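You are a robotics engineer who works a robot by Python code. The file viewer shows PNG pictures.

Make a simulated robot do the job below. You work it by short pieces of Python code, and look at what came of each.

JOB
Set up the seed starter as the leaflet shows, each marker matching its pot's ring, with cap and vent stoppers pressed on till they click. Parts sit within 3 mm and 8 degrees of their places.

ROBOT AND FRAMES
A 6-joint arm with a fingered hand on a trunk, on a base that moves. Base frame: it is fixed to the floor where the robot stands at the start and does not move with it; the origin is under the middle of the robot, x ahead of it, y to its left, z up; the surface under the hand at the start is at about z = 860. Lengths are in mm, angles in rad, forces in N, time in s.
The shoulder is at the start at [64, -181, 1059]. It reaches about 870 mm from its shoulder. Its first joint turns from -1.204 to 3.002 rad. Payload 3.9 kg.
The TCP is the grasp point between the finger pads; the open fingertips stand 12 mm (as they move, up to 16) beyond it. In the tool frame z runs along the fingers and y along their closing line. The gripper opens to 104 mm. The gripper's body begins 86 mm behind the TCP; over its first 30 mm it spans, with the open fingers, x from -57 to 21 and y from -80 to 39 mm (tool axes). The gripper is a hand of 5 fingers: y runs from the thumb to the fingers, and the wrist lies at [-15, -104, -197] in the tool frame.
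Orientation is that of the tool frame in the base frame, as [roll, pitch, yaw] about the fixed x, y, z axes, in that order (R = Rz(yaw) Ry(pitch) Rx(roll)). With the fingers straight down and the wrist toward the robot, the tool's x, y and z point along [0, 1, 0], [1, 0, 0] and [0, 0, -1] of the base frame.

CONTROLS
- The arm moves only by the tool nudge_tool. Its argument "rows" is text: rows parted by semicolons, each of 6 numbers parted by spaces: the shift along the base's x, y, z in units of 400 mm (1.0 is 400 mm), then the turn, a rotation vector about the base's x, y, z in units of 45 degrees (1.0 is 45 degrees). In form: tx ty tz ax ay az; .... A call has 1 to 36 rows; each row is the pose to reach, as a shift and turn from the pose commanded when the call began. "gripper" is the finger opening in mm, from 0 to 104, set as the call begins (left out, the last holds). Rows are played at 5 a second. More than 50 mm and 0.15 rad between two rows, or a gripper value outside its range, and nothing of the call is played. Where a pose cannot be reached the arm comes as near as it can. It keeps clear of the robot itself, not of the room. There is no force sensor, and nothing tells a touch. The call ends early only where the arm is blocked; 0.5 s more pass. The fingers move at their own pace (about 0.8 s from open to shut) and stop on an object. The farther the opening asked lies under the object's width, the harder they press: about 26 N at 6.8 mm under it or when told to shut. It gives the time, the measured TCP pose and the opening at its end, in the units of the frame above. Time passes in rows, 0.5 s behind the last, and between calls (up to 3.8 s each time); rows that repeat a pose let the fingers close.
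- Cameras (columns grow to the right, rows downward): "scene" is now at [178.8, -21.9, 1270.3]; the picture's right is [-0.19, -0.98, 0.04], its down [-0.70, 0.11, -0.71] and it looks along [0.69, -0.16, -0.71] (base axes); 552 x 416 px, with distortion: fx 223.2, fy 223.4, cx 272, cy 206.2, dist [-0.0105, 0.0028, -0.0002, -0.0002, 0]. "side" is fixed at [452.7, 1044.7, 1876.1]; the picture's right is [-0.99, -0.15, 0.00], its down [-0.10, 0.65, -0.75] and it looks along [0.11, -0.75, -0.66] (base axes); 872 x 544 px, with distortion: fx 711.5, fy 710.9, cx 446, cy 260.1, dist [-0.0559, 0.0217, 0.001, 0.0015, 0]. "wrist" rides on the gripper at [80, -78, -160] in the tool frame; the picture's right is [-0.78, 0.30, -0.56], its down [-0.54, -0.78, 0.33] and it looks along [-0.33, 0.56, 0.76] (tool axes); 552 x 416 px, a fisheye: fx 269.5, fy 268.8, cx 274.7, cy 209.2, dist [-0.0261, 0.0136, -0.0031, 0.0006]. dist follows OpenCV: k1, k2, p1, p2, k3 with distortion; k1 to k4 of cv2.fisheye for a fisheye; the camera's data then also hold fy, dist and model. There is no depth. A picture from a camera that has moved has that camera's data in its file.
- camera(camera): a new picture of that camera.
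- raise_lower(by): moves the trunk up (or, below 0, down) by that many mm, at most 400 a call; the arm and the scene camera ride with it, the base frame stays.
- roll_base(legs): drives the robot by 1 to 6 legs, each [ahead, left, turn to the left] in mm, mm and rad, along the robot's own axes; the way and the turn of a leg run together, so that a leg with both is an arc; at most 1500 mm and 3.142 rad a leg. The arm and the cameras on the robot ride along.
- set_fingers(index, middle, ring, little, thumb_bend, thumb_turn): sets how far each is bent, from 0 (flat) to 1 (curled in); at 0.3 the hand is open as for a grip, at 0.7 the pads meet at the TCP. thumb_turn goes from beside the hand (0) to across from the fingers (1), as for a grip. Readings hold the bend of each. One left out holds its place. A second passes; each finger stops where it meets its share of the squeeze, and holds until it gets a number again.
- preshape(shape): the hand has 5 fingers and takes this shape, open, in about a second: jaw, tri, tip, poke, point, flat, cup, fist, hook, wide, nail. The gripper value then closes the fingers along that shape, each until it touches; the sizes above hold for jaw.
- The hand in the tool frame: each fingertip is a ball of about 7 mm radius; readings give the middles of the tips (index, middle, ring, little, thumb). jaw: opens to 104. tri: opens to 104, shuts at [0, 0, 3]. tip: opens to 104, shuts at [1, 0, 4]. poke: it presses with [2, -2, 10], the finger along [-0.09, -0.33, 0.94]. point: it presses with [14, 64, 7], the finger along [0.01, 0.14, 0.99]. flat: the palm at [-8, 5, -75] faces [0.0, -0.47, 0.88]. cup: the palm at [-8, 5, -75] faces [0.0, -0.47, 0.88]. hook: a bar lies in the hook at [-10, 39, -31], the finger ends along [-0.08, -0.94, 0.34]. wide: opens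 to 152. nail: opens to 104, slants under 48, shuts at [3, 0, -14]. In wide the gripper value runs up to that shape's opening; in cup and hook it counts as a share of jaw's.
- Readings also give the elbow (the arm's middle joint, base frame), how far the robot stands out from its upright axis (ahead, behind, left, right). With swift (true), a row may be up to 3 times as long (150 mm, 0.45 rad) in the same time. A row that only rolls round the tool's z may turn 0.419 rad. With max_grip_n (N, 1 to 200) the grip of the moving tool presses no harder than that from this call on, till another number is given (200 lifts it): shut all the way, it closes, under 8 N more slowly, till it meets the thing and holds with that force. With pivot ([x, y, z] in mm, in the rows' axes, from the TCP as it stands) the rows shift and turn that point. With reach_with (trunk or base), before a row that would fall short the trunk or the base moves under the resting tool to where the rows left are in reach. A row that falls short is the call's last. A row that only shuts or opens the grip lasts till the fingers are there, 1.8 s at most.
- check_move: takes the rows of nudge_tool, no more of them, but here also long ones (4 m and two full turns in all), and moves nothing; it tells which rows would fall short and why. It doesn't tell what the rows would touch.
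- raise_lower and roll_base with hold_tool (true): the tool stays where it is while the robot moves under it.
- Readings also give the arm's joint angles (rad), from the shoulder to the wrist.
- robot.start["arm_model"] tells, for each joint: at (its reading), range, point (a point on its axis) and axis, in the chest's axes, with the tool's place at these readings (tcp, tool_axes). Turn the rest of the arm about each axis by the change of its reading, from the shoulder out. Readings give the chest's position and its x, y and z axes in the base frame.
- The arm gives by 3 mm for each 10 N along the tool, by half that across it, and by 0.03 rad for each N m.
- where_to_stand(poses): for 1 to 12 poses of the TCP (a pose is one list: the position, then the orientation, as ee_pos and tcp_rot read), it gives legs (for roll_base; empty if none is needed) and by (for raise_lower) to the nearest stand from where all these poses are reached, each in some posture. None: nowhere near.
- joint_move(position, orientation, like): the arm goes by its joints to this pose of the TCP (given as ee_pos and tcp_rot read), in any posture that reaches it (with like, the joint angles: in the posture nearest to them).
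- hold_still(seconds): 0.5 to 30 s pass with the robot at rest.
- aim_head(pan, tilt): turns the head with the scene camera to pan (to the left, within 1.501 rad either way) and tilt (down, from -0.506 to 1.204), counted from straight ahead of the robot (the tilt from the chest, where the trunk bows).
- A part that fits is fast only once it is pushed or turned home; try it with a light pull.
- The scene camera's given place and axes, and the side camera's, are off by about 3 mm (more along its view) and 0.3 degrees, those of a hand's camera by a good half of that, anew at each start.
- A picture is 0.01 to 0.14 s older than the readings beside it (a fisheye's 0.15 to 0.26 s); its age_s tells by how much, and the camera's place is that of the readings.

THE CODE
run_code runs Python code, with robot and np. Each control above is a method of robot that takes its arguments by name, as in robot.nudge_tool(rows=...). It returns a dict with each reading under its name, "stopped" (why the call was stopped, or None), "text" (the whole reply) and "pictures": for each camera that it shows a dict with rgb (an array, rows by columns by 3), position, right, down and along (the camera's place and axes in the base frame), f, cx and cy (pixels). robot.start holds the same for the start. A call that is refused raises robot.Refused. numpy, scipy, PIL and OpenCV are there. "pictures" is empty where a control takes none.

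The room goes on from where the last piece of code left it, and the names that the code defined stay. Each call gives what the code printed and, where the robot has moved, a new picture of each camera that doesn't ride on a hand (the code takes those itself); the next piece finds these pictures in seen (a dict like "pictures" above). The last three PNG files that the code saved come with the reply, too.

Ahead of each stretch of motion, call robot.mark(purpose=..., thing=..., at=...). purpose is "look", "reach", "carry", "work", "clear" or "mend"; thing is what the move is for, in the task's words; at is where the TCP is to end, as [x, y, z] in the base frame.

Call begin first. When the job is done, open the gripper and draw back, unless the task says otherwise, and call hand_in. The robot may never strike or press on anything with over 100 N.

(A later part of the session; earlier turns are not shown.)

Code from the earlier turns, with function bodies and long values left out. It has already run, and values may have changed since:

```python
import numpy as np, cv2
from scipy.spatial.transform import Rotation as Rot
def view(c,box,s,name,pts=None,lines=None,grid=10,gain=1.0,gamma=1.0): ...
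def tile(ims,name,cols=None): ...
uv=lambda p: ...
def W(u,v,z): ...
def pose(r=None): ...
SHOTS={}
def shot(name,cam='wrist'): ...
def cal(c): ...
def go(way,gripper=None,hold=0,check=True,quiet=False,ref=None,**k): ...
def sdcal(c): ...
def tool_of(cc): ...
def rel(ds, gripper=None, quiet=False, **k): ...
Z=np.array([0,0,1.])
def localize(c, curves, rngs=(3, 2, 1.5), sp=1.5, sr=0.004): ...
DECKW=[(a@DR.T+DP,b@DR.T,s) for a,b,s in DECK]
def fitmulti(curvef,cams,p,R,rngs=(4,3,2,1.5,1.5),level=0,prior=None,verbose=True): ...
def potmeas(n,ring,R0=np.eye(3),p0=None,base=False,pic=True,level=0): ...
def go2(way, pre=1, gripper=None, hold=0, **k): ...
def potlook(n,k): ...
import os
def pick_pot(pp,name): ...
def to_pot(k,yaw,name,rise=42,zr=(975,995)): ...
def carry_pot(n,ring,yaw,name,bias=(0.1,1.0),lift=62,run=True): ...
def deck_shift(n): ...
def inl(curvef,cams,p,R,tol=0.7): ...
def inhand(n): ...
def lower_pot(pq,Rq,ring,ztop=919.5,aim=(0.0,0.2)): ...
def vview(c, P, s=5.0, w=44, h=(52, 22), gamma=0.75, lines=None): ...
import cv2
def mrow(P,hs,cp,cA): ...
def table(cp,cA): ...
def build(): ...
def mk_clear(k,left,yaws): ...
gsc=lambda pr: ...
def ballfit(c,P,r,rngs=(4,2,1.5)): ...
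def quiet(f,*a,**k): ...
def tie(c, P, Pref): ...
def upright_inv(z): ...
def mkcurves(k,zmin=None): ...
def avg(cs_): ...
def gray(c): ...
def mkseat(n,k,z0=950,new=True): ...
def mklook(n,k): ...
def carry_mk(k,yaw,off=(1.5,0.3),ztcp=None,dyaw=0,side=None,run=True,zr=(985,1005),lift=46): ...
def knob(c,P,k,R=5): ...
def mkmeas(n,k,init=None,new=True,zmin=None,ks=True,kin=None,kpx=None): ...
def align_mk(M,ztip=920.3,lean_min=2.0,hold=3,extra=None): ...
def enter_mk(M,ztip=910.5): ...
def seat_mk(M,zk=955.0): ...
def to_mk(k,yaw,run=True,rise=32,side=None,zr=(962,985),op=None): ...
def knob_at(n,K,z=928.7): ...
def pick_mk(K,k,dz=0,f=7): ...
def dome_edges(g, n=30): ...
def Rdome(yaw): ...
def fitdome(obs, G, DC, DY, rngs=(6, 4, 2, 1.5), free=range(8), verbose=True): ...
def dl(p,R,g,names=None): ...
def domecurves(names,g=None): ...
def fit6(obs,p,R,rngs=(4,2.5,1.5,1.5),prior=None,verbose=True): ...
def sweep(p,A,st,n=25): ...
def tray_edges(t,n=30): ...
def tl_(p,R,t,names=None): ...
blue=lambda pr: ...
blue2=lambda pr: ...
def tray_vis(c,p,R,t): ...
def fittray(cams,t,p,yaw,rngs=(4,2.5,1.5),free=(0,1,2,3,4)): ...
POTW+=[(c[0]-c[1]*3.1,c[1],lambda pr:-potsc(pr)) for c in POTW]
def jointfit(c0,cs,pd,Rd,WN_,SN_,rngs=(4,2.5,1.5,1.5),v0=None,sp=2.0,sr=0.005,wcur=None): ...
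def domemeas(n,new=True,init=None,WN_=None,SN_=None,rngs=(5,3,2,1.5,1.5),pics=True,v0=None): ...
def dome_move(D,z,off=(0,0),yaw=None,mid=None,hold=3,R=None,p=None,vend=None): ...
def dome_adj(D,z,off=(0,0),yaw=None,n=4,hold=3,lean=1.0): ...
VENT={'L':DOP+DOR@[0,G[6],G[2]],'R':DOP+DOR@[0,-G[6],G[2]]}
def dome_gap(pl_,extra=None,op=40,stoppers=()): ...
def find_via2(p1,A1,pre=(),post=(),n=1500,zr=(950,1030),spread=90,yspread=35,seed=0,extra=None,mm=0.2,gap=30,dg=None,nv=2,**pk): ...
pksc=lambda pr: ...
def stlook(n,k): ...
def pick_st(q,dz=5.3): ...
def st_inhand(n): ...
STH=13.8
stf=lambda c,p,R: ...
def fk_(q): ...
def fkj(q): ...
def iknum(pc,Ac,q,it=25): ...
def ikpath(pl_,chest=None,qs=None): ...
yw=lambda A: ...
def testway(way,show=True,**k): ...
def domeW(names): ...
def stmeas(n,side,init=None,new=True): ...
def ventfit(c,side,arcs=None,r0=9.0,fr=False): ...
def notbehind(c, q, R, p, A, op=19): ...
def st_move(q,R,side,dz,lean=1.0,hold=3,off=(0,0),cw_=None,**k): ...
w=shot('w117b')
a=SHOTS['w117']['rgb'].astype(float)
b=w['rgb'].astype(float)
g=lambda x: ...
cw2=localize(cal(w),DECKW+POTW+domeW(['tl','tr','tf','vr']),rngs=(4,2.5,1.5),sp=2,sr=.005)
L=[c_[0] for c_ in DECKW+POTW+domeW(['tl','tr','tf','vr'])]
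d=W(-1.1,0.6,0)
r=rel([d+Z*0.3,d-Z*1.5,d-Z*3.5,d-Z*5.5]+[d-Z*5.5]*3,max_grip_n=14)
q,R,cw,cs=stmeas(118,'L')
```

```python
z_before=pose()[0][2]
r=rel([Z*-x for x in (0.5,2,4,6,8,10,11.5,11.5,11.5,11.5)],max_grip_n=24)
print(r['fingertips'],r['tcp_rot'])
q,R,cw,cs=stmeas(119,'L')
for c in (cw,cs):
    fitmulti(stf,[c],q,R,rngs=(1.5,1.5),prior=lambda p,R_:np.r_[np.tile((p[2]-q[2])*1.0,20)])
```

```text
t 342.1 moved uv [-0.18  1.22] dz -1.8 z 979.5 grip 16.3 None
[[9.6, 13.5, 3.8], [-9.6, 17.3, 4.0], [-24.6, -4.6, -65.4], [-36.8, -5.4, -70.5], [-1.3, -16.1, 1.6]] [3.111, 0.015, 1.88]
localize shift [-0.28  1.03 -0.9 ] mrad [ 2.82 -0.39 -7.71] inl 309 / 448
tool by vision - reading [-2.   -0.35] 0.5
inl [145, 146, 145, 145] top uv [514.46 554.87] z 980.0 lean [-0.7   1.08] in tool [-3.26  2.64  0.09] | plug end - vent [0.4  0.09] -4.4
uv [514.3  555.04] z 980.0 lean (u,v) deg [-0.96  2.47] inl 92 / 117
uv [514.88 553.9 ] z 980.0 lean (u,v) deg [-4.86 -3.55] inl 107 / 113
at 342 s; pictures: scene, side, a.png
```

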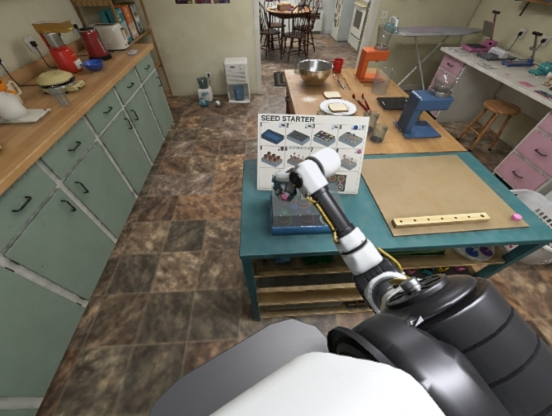

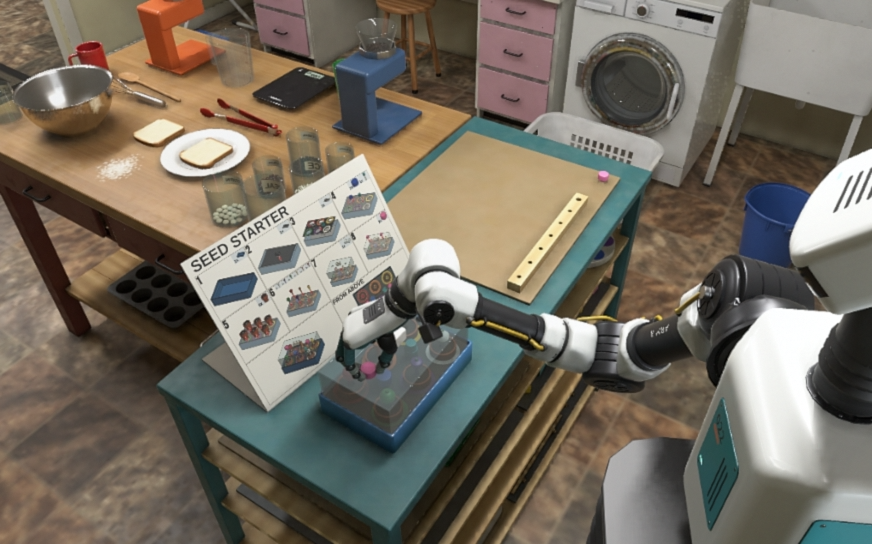

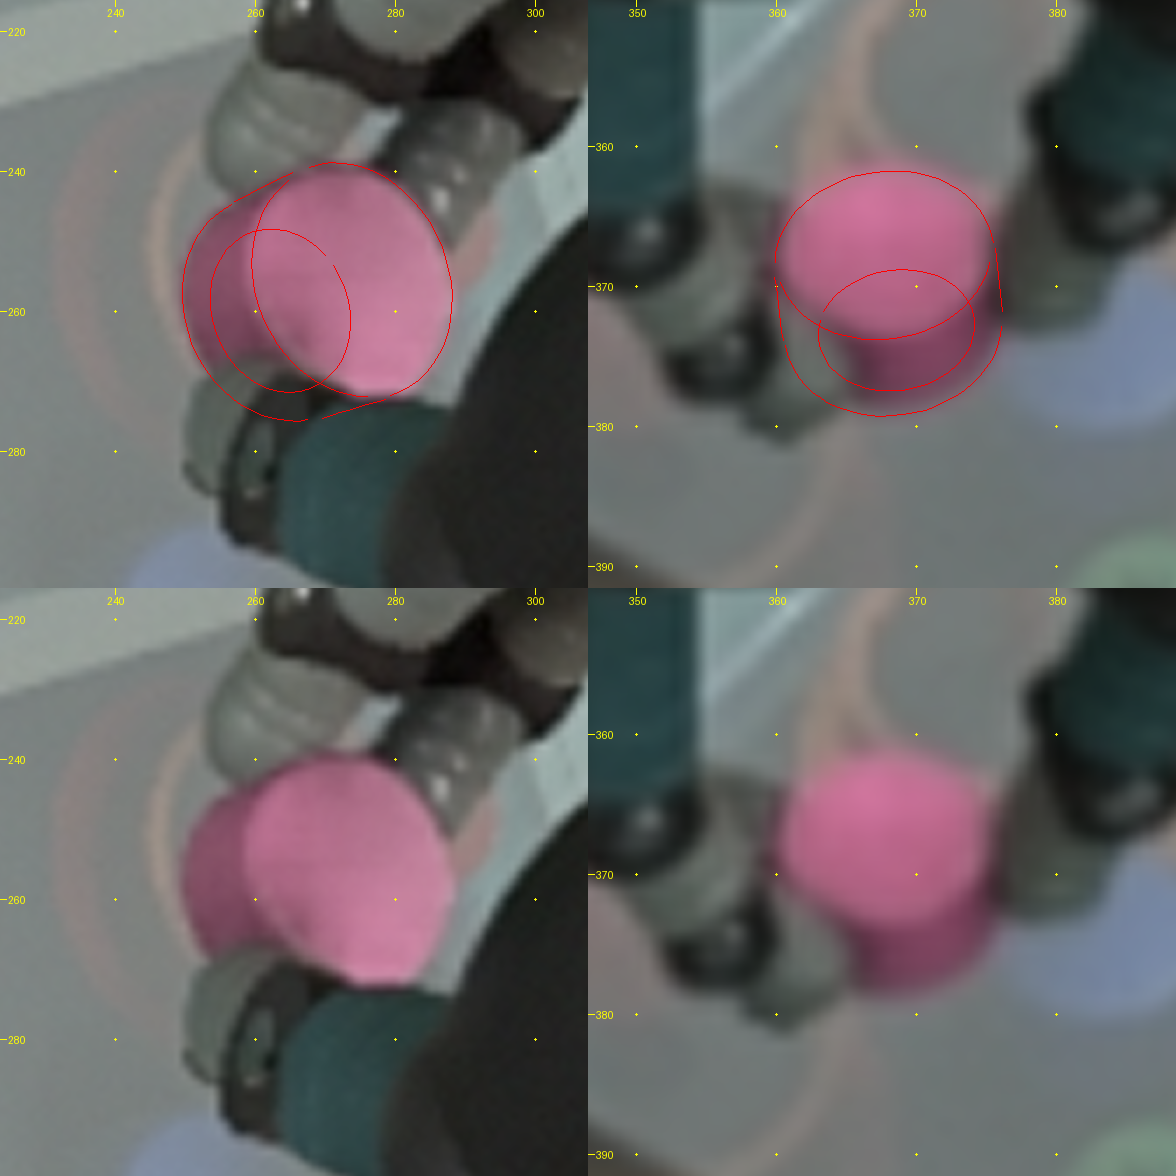

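```python
r=rel([Z*x for x in (3,6,9,11,12.5,13,13,13,13)],max_grip_n=14)
print(r['fingertips'],r['tcp_rot'])
w=shot('w120'); SHOTS['sd120']=avg([shot('sd120','side') for _ in range(3)])
def pulltest(n0,n1,side):
    out=[]
    for n in (n0,n1):
        c=quiet(localize,cal(SHOTS['w%d'%n]),DECKW+POTW,rngs=(4,2.5,1.5),sp=2,sr=.005); out.append(c)
        print(n,'tool',uv(tool_of(c)[0]),round(tool_of(c)[0][2],1))
    return out
cA_,cB_=pulltest(119,120,'L')
L=[c_[0] for c_ in domeW(['tl','tr','tf'])]
s0,s1=sdcal(SHOTS['sd119']),sdcal(SHOTS['sd120'])
dd=np.clip(128+(s1['rgb'].astype(float)-s0['rgb'])*3,0,255).astype(np.uint8); sdif=dict(s0); sdif['rgb']=dd
tile([view(cA_,(120,180,320,330),3,'t.png',lines=L,grid=50,gamma=.8),view(cB_,(120,180,320,330),3,'t.png',lines=L,grid=50,gamma=.8),view(s1,(305,310,455,460),4,'t.png',grid=50),view(sdif,(305,310,455,460),4,'t.png',grid=50)],'a.png',cols=2); os.remove('t.png')
```

```text
t 344.0 moved uv [-0.68 -0.18] dz 1.0 z 980.5 grip 17.1 None
[[8.6, 14.3, 4.2], [-9.6, 17.3, 4.0], [-24.6, -4.6, -65.4], [-36.8, -5.4, -70.5], [-0.4, -17.3, 3.1]] [3.111, 0.012, 1.878]
119 tool [509.17 555.09] 981.3
120 tool [510.29 555.46] 981.8
at 344 s; pictures: scene, side, a.png
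```

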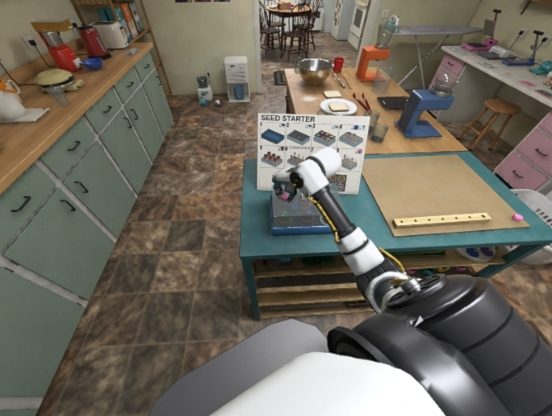

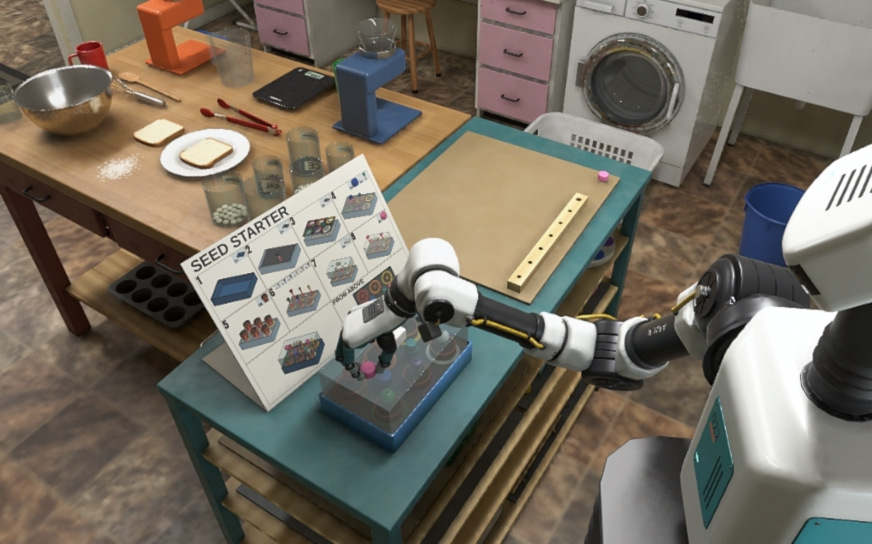

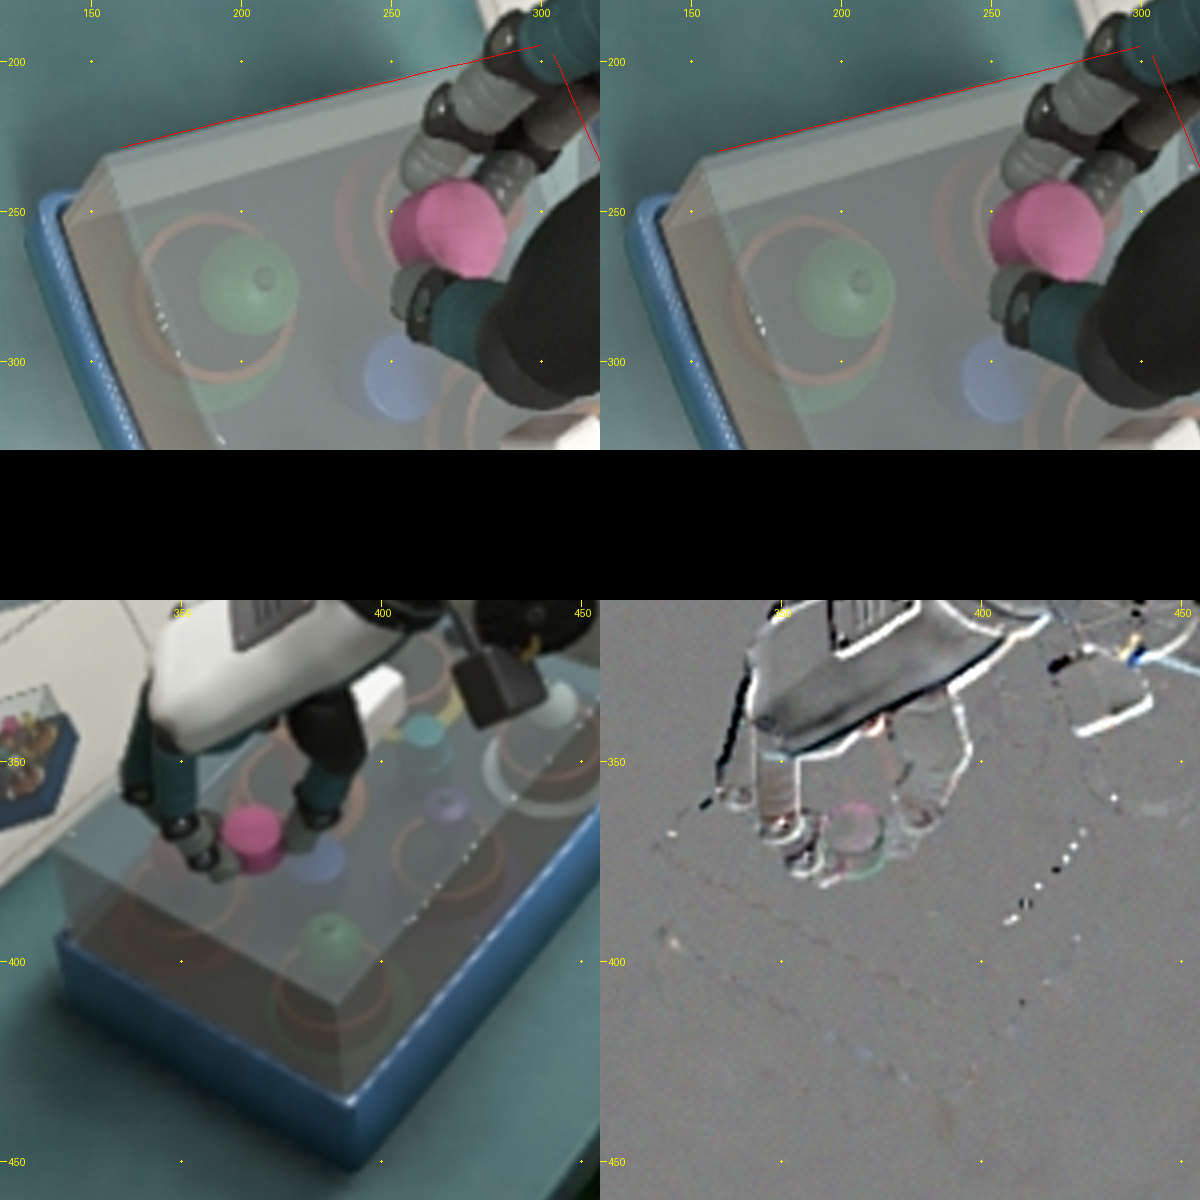

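```python
r=rel([Z*x for x in (1.5,3,3.5,3.5,3.5,3.5)])
print(r['fingertips'],r['tcp_rot'])
w=shot('w121'); SHOTS['sd121']=avg([shot('sd121','side') for _ in range(3)])
cA_,cB_=pulltest(120,121,'L')
s0,s1=sdcal(SHOTS['sd120']),sdcal(SHOTS['sd121'])
def sdiff(s0,s1):
    a=s0['rgb'].astype(float); b=s1['rgb'].astype(float); b*=a.mean()/b.mean(); d=dict(s0); d['rgb']=np.clip(128+(b-a)*4,0,255).astype(np.uint8); return d
tile([view(cA_,(120,150,320,350),3,'t.png',lines=L,grid=50,gamma=.8),view(cB_,(120,150,320,350),3,'t.png',lines=L,grid=50,gamma=.8),view(s1,(305,310,455,460),4,'t.png',grid=50),view(sdiff(s0,s1),(305,310,455,460),4,'t.png',grid=50)],'a.png',cols=2); os.remove('t.png')
```

```text
t 345.3 moved uv [ 0.8 -0.1] dz 2.9 z 983.4 grip 16.8 None
[[8.6, 14.3, 4.2], [-9.6, 17.3, 4.0], [-24.6, -4.6, -65.4], [-36.8, -5.4, -70.5], [-0.4, -17.3, 3.1]] [3.111, 0.012, 1.878]
120 tool [510.29 555.46] 981.8
121 tool [510.12 555.46] 985.5
at 345 s; pictures: scene, side, a.png
```

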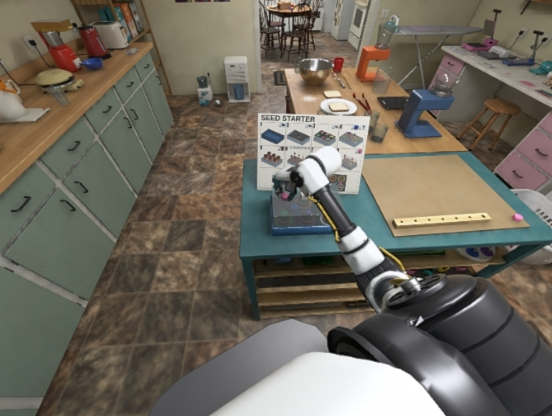

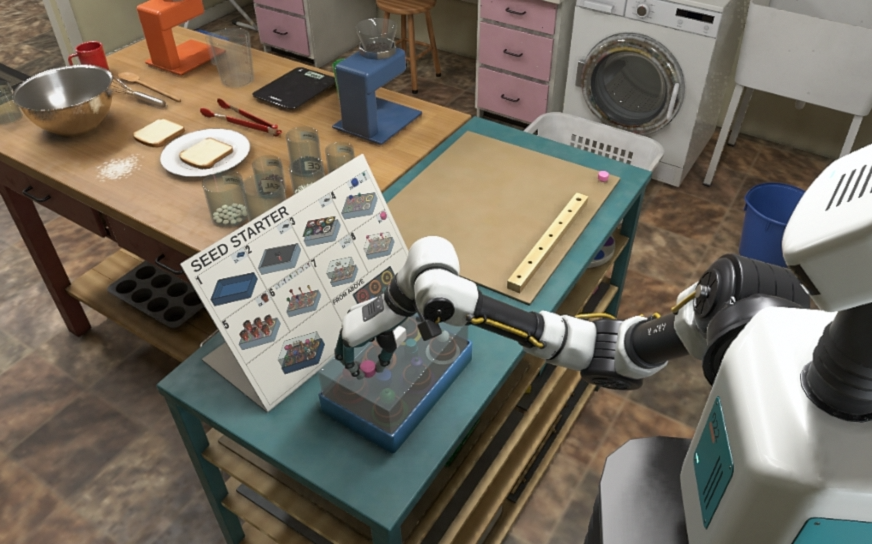

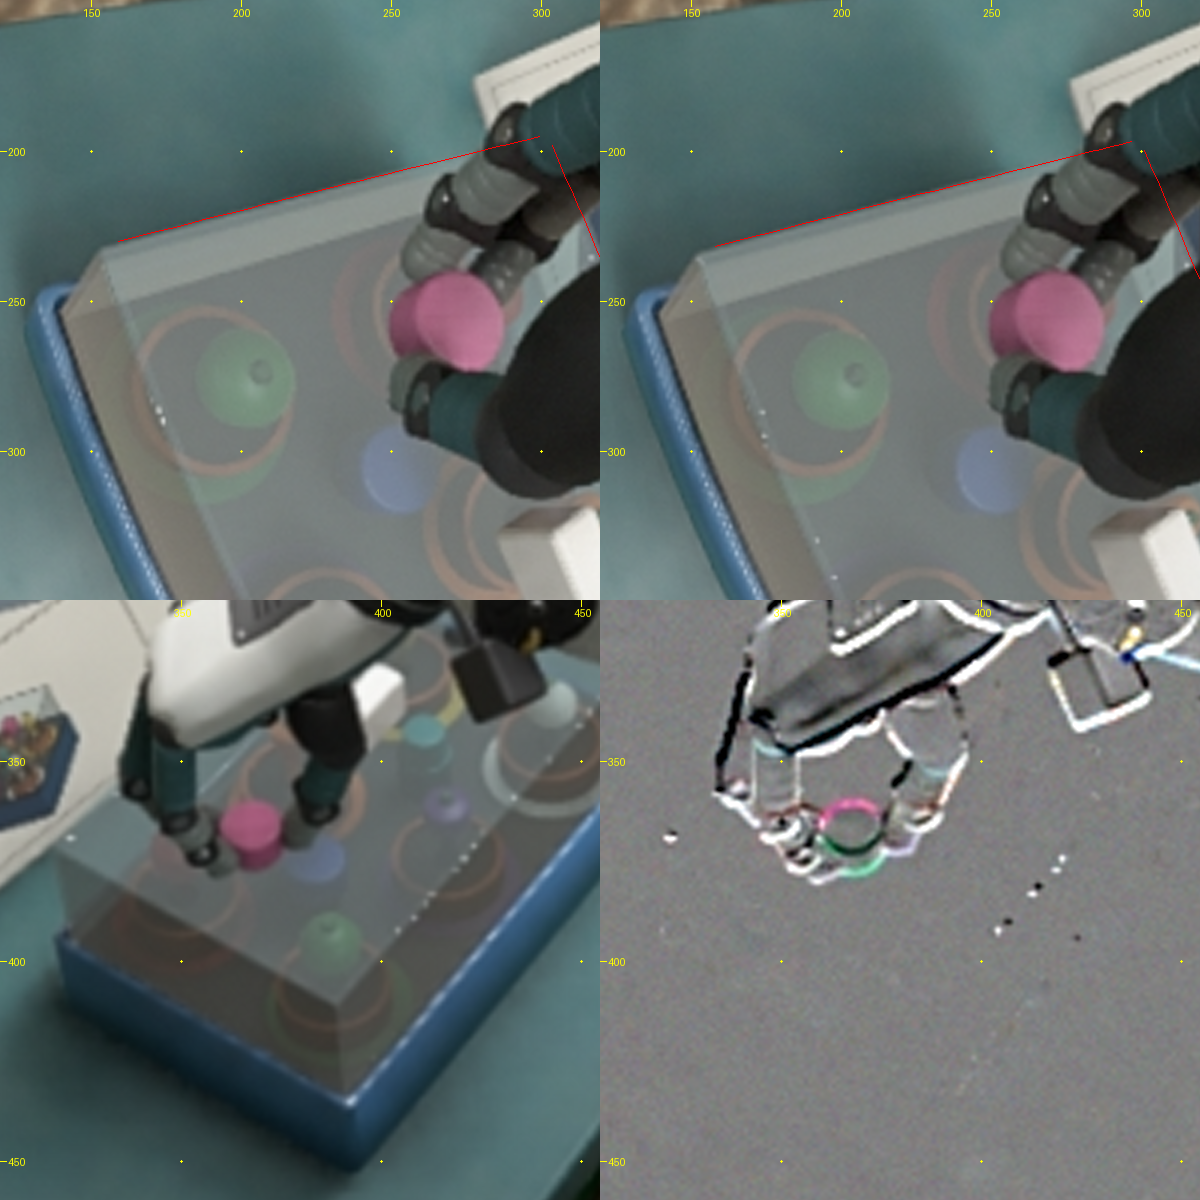

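```python
for k in ('w117','w118','w119','w120','w121'):
    st=SHOTS[k]['state']; print(k,st['ee_pos'],st['chest position'],np.array(st['chest axes'])[2]*1000,st['robot x, y, heading'],st['joint angles'])
print()
for k,c in SHOTS.items():
    if k.startswith('w') and 'state' in c:
        st=c['state']
        if 70<st['t']<135: print(k,st['t'],np.round(uv(np.array(st['ee_pos'])),0),st['ee_pos'][2],st['grip_width'],st['chest position'],np.array(st['chest axes'])[2]*1000)
ims=[]
for n in (116,118,119,121):
    ims.append(view(SHOTS['w%d'%n],(235,215,305,295),7,'t.png',grid=20,gamma=.75))
for n in (116,118,119,121):
    ims.append(view(sdcal(SHOTS['sd%d'%n]),(346,345,388,393),490//42,'t.png',grid=10,gain=1.3,gamma=.8))
tile(ims,'a.png',cols=4); os.remove('t.png')
```

```text
w117 [687.9, 314.9, 984.4] [151.5, 623.2, 1322.6] [   4.3   -2.9 1000. ] [179.3, 626.6, 0.033] [0.246, 0.508, 0.0, 1.916, 0.625, -1.435, -0.079]
w118 [685.8, 316.4, 981.3] [151.5, 623.3, 1321.6] [   3.9   -2.9 1000. ] [179.3, 626.6, 0.033] [0.239, 0.501, 0.0, 1.913, 0.616, -1.428, -0.084]
w119 [686.1, 317.6, 979.5] [147.1, 622.7, 1322.3] [   1.1   -1.8 1000. ] [179.2, 626.6, 0.033] [0.244, 0.492, 0.0, 1.899, 0.609, -1.424, -0.096]
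w120 [685.4, 317.7, 980.5] [150.2, 622.6, 1321.8] [   4.2   -3.  1000. ] [179.3, 626.6, 0.033] [0.239, 0.501, 0.0, 1.915, 0.616, -1.428, -0.082]
w121 [686.1, 317.3, 983.4] [150.3, 622.7, 1321.8] [   4.2   -2.9 1000. ] [179.3, 626.6, 0.033] [0.244, 0.504, 0.0, 1.92, 0.62, -1.435, -0.079]

w21 70.8 [554.  22.] 883.0 20.6 [111.0, 518.1, 1322.7] [   3.7   -3.8 1000. ]
w22 75.0 [510. 519.] 942.8 18.9 [112.4, 521.4, 1322.5] [   4.4   -2.4 1000. ]
w23 77.0 [513. 521.] 937.1 18.8 [112.2, 521.4, 1322.5] [   4.2   -2.4 1000. ]
w24 78.1 [512. 519.] 933.9 20.1 [109.8, 520.8, 1323.1] [   3.3   -2.  1000. ]
w25 79.9 [511. 520.] 933.3 20.6 [110.1, 520.6, 1323.0] [   3.5   -2.1 1000. ]
w26 81.4 [509. 520.] 928.7 20.0 [114.1, 520.9, 1322.3] [   4.8   -2.8 1000. ]
w27 82.9 [510. 521.] 923.1 19.3 [108.5, 521.4, 1321.1] [   2.6   -2.1 1000. ]
w28 83.8 [509. 521.] 922.9 19.2 [107.2, 521.2, 1322.6] [   1.7   -2.1 1000. ]
w29 85.4 [509. 521.] 927.4 18.5 [113.1, 519.5, 1323.0] [   5.2   -2.8 1000. ]
w30 86.3 [509. 521.] 929.4 18.0 [112.7, 519.5, 1323.0] [   4.9   -2.7 1000. ]
w31 94.7 [ 441. -175.] 954.8 32.5 [109.9, 515.9, 1322.1] [   2.6   -5.2 1000. ]
w32 97.3 [ 442. -176.] 924.3 14.5 [109.0, 517.9, 1322.6] [   2.9   -5.2 1000. ]
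w33 98.6 [ 442. -175.] 954.0 12.6 [108.8, 517.8, 1322.6] [   2.7   -5.3 1000. ]
w34 103.2 [507. 440.] 986.0 13.5 [111.6, 519.9, 1321.4] [   3.9   -3.  1000. ]
w35 105.3 [506. 436.] 976.5 13.1 [111.7, 519.8, 1321.4] [   4.1   -3.1 1000. ]
w36 106.7 [508. 436.] 969.3 13.1 [111.2, 520.3, 1321.4] [   3.6   -2.7 1000. ]
w37 107.6 [505. 438.] 971.1 12.4 [111.7, 519.9, 1321.4] [   4.    -2.9 1000. ]
w38 108.6 [507. 439.] 968.0 11.8 [111.8, 519.8, 1321.4] [   4.1   -3.  1000. ]
w39 110.4 [507. 440.] 933.0 13.3 [112.0, 519.7, 1321.4] [   4.3   -3.1 1000. ]
w40 111.8 [505. 439.] 932.7 37.2 [111.7, 519.9, 1321.4] [   4.   -3. 1000.]
w41 115.5 [624. 128.] 940.1 58.0 [112.4, 517.8, 1321.6] [   4.2   -4.3 1000. ]
w42 117.8 [623. 128.] 913.0 41.8 [112.6, 517.7, 1321.6] [   4.3   -4.3 1000. ]
w43 121.6 [472. 561.] 956.1 41.2 [112.8, 520.1, 1322.6] [   4.4   -2.6 1000. ]
w44 121.6 [472. 561.] 956.1 41.2 [112.8, 520.1, 1322.6] [   4.4   -2.6 1000. ]
w45 122.7 [470. 557.] 923.0 42.3 [112.1, 521.2, 1323.2] [   4.1   -2.1 1000. ]
w46 124.8 [470. 558.] 919.1 56.9 [112.6, 520.9, 1323.1] [   4.5   -2.4 1000. ]
w47 126.1 [470. 562.] 920.6 42.4 [112.5, 521.0, 1323.1] [   4.4   -2.3 1000. ]
w48 131.4 [622.  44.] 939.6 57.7 [111.9, 518.2, 1322.6] [   4.2   -4.5 1000. ]
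w49 134.3 [622.  48.] 912.9 41.3 [112.0, 518.2, 1322.6] [   4.3   -4.6 1000. ]
at 345 s; pictures: a.png
```

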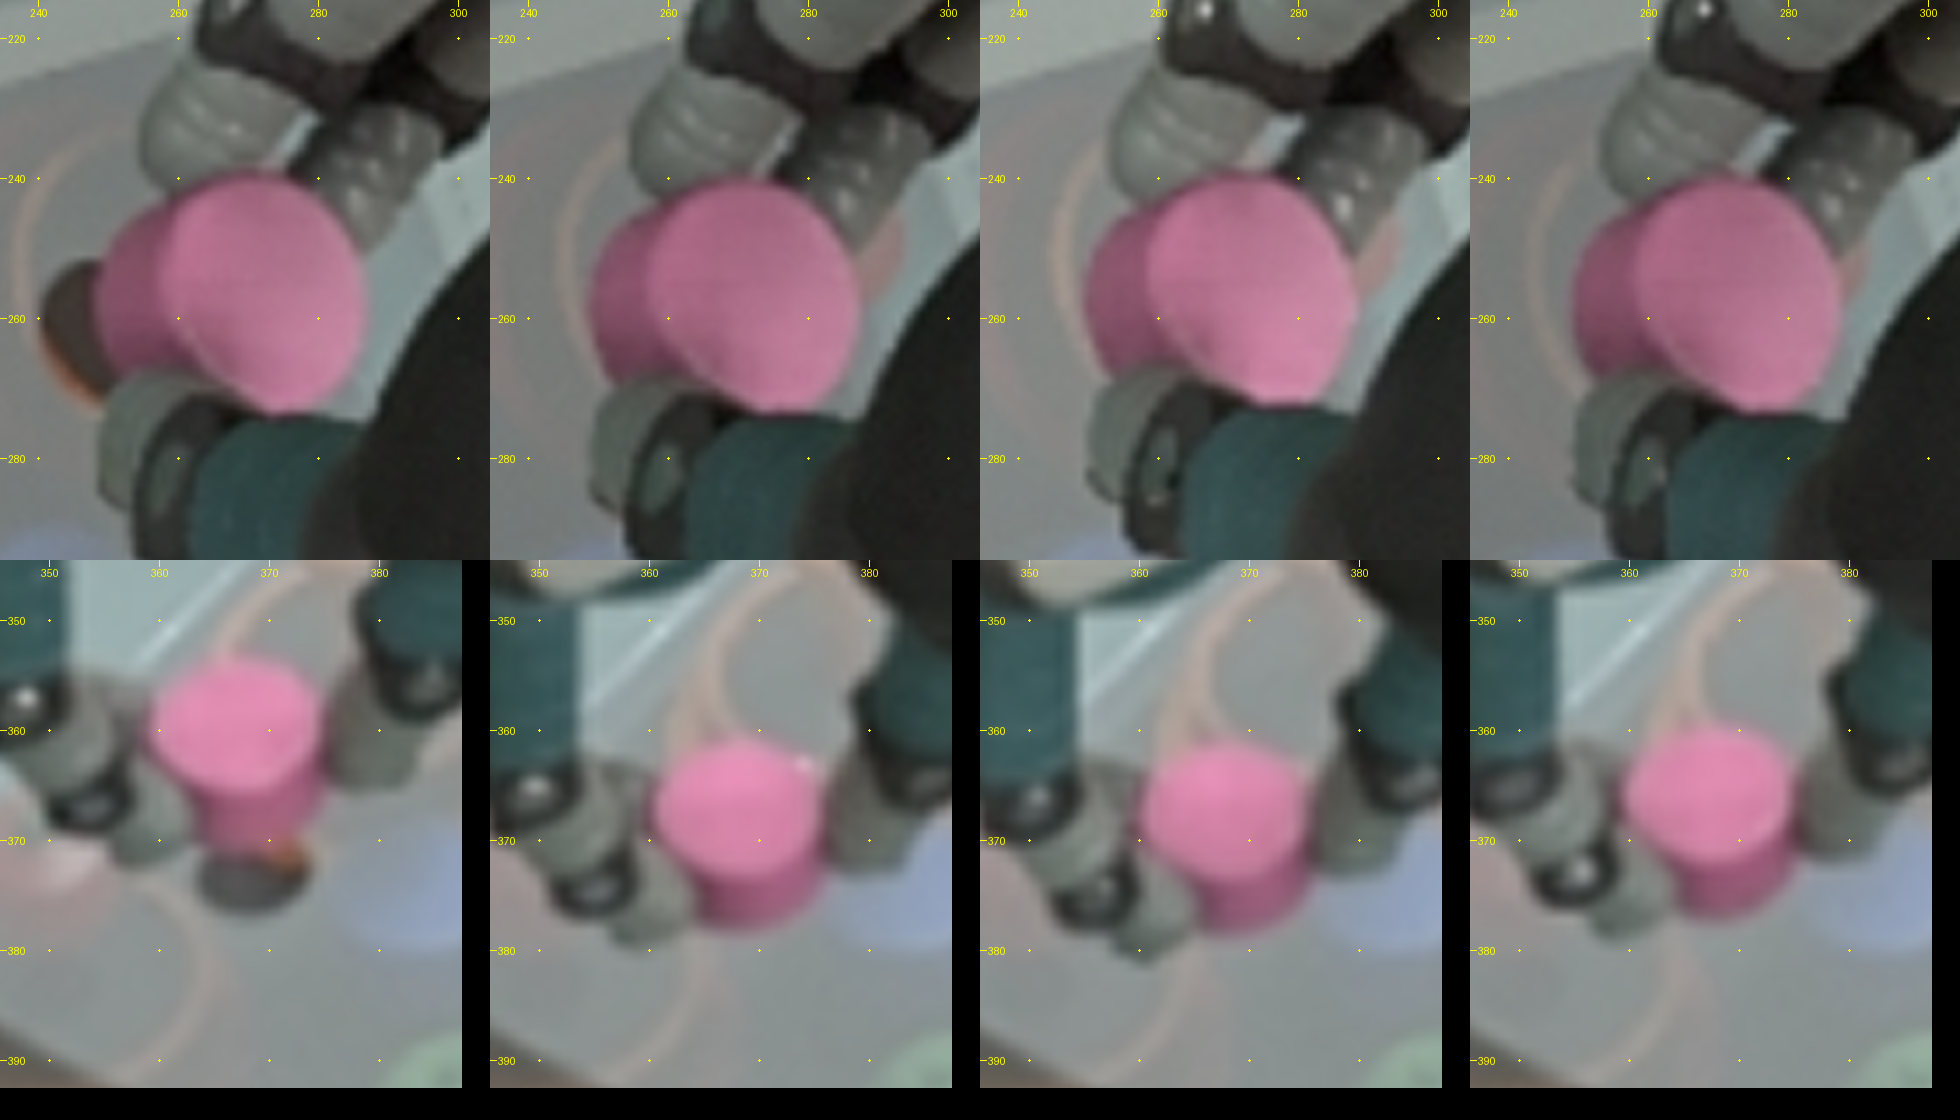

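```python
robot.mark(purpose='mend',thing='first vent stopper',at=[float(x) for x in VENT['L']+Z*24])
r=rel([Z*x for x in (3,6.5,7.5,7.5,7.5,7.5)])
q,R,cw,cs=stmeas(122,'L')
pv,Av=tool_of(cw)
for c in (cw,cs):
    fitmulti(stf,[c],q,R,rngs=(1.5,1.5),prior=lambda p,R_:np.r_[np.tile((p[2]-q[2])*1.0,20)])
    ventfit(c,'L',notbehind(c,q,R,pv,Av),8.6)
```

```text
t 346.7 moved uv [ 0.71 -0.14] dz 8.7 z 992.1 grip 16.7 None
localize shift [-0.02  1.75  0.53] mrad [-0.27  1.2  -8.54] inl 319 / 463
tool by vision - reading [-1.65  0.5 ] -0.5
inl [147, 143, 146, 148] top uv [514.57 555.01] z 992.2 lean [0.78 1.24] in tool [-2.8   1.66 -0.54] | plug end - vent [0.05 0.18] 7.8
uv [514.28 555.26] z 992.2 lean (u,v) deg [-0.32  3.16] inl 102 / 115
vent off uv [-0.82 -0.2 ] r 8.6 n 11 inl 12
uv [515.19 554.2 ] z 992.2 lean (u,v) deg [-3.44 -1.48] inl 108 / 115
vent off uv [0.5  0.13] r 8.6 n 17 inl 18
at 347 s; pictures: scene, side, a.png
```

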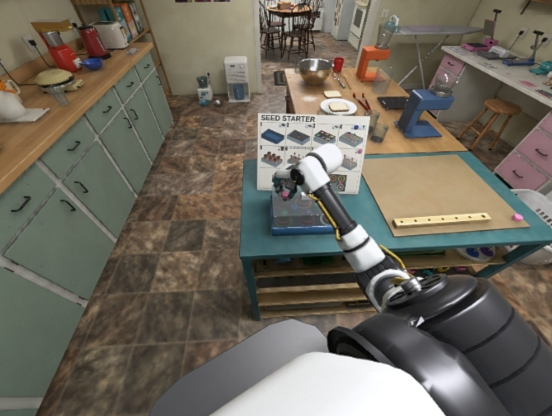

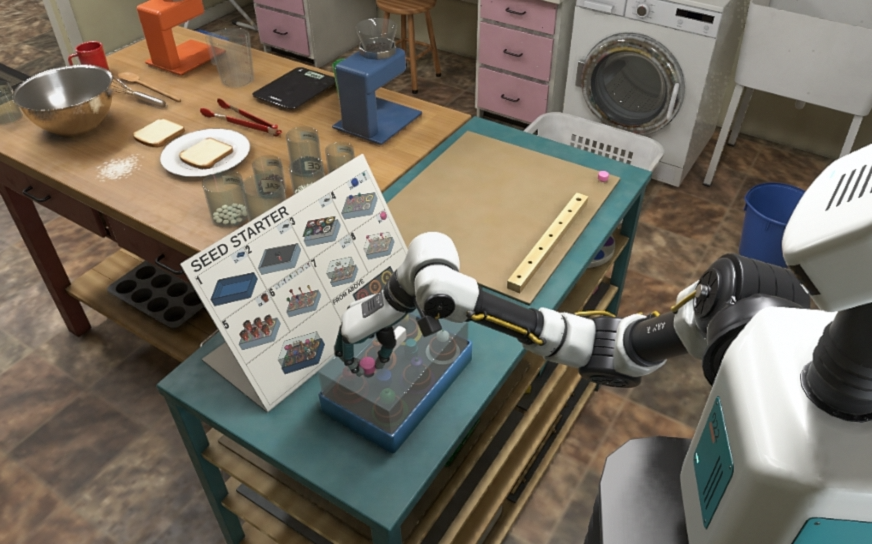

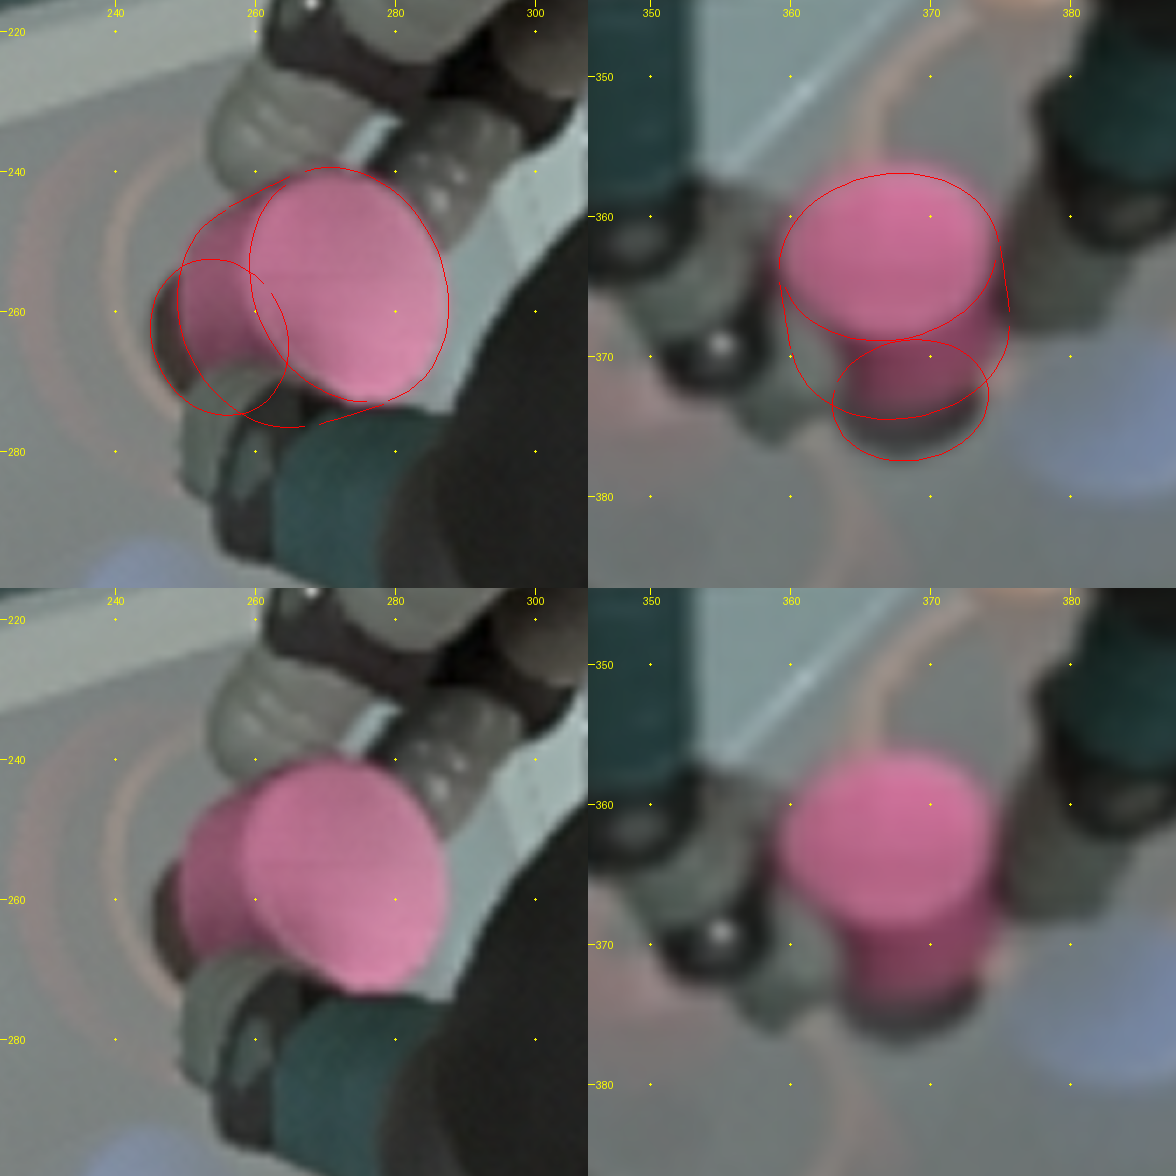

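```python
robot.mark(purpose='mend',thing='first vent stopper',at=[float(x) for x in VENT['L']+Z*14])
r=rel([Z*-x for x in (3,6.5,9,11,12,12,12,12)],max_grip_n=10)
q,R,cw,cs=stmeas(123,'L')
print(r['fingertips'],np.array(r['chest axes'])[2]*1000)
```

```text
t 348.4 moved uv [-0.57  0.85] dz -11.2 z 980.9 grip 16.7 None
localize shift [-1.75  0.3  -0.3 ] mrad [ 0.66 -0.62 -6.97] inl 306 / 435
tool by vision - reading [-1.   -0.22] -0.1
inl [151, 153, 150, 151] top uv [515.42 554.53] z 980.6 lean [ 0.66 -0.58] in tool [-3.74  1.83  0.29] | plug end - vent [0.94 0.27] -3.8
[[8.6, 14.3, 4.2], [-9.6, 17.3, 4.0], [-24.6, -4.6, -65.4], [-36.8, -5.4, -70.5], [-1.2, -17.3, 3.1]] [   4.   -3. 1000.]
at 348 s; pictures: scene, side, a.png
```

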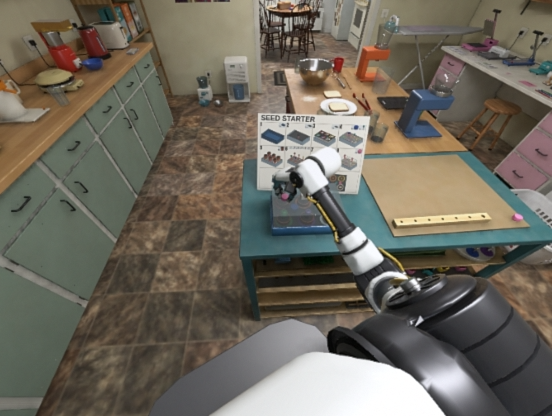

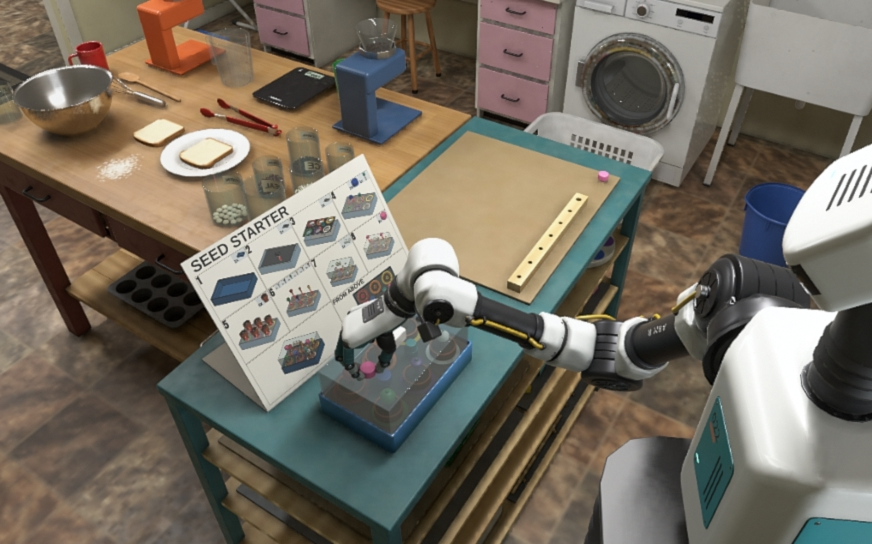

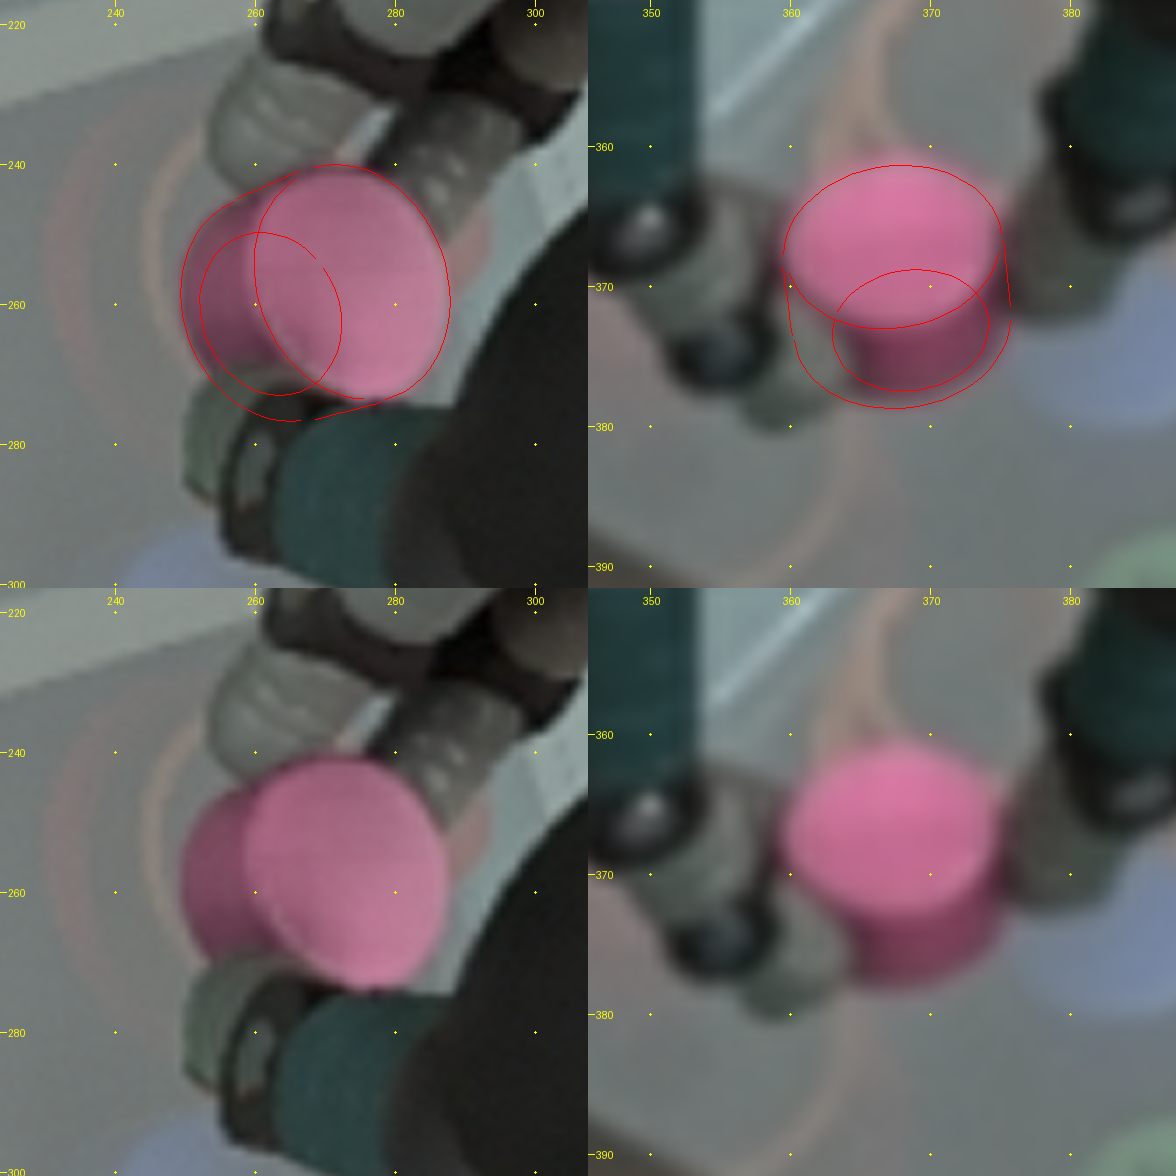

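```python
p,A=pose(); d=A@np.array([-1.2,0.3,0]); d[2]=0
r=rel([Z*0,Z*0,d*.5+Z*2,d+Z*3.5,d+Z*3.5,d+Z*3.5,d+Z*3.5],gripper=27)
q,R,cw,cs=stmeas(124,'L',init=[-2.5,1.5,3.5])
print(r['fingertips'],np.array(r['chest axes'])[2]*1000)
```

```text
t 351.0 moved uv [ 1.15 -2.77] dz 2.7 z 983.6 grip 27.5 None
localize shift [-2.53  0.18 -0.87] mrad [ 6.32  2.23 -4.54] inl 307 / 456
tool by vision - reading [-1.09  1.56] 0.2
inl [178] top uv [514.96 554.12] z 980.9 lean [-0.26 -1.31] in tool [-2.28  0.96  2.88] | plug end - vent [0.76 0.09] -3.5
[[9.0, 18.5, 3.4], [-9.1, 20.8, 4.5], [-25.3, -6.5, -56.0], [-36.5, -8.0, -61.8], [-1.2, -22.8, 3.3]] [   4.2   -2.9 1000. ]
at 351 s; pictures: scene, side, a.png
```

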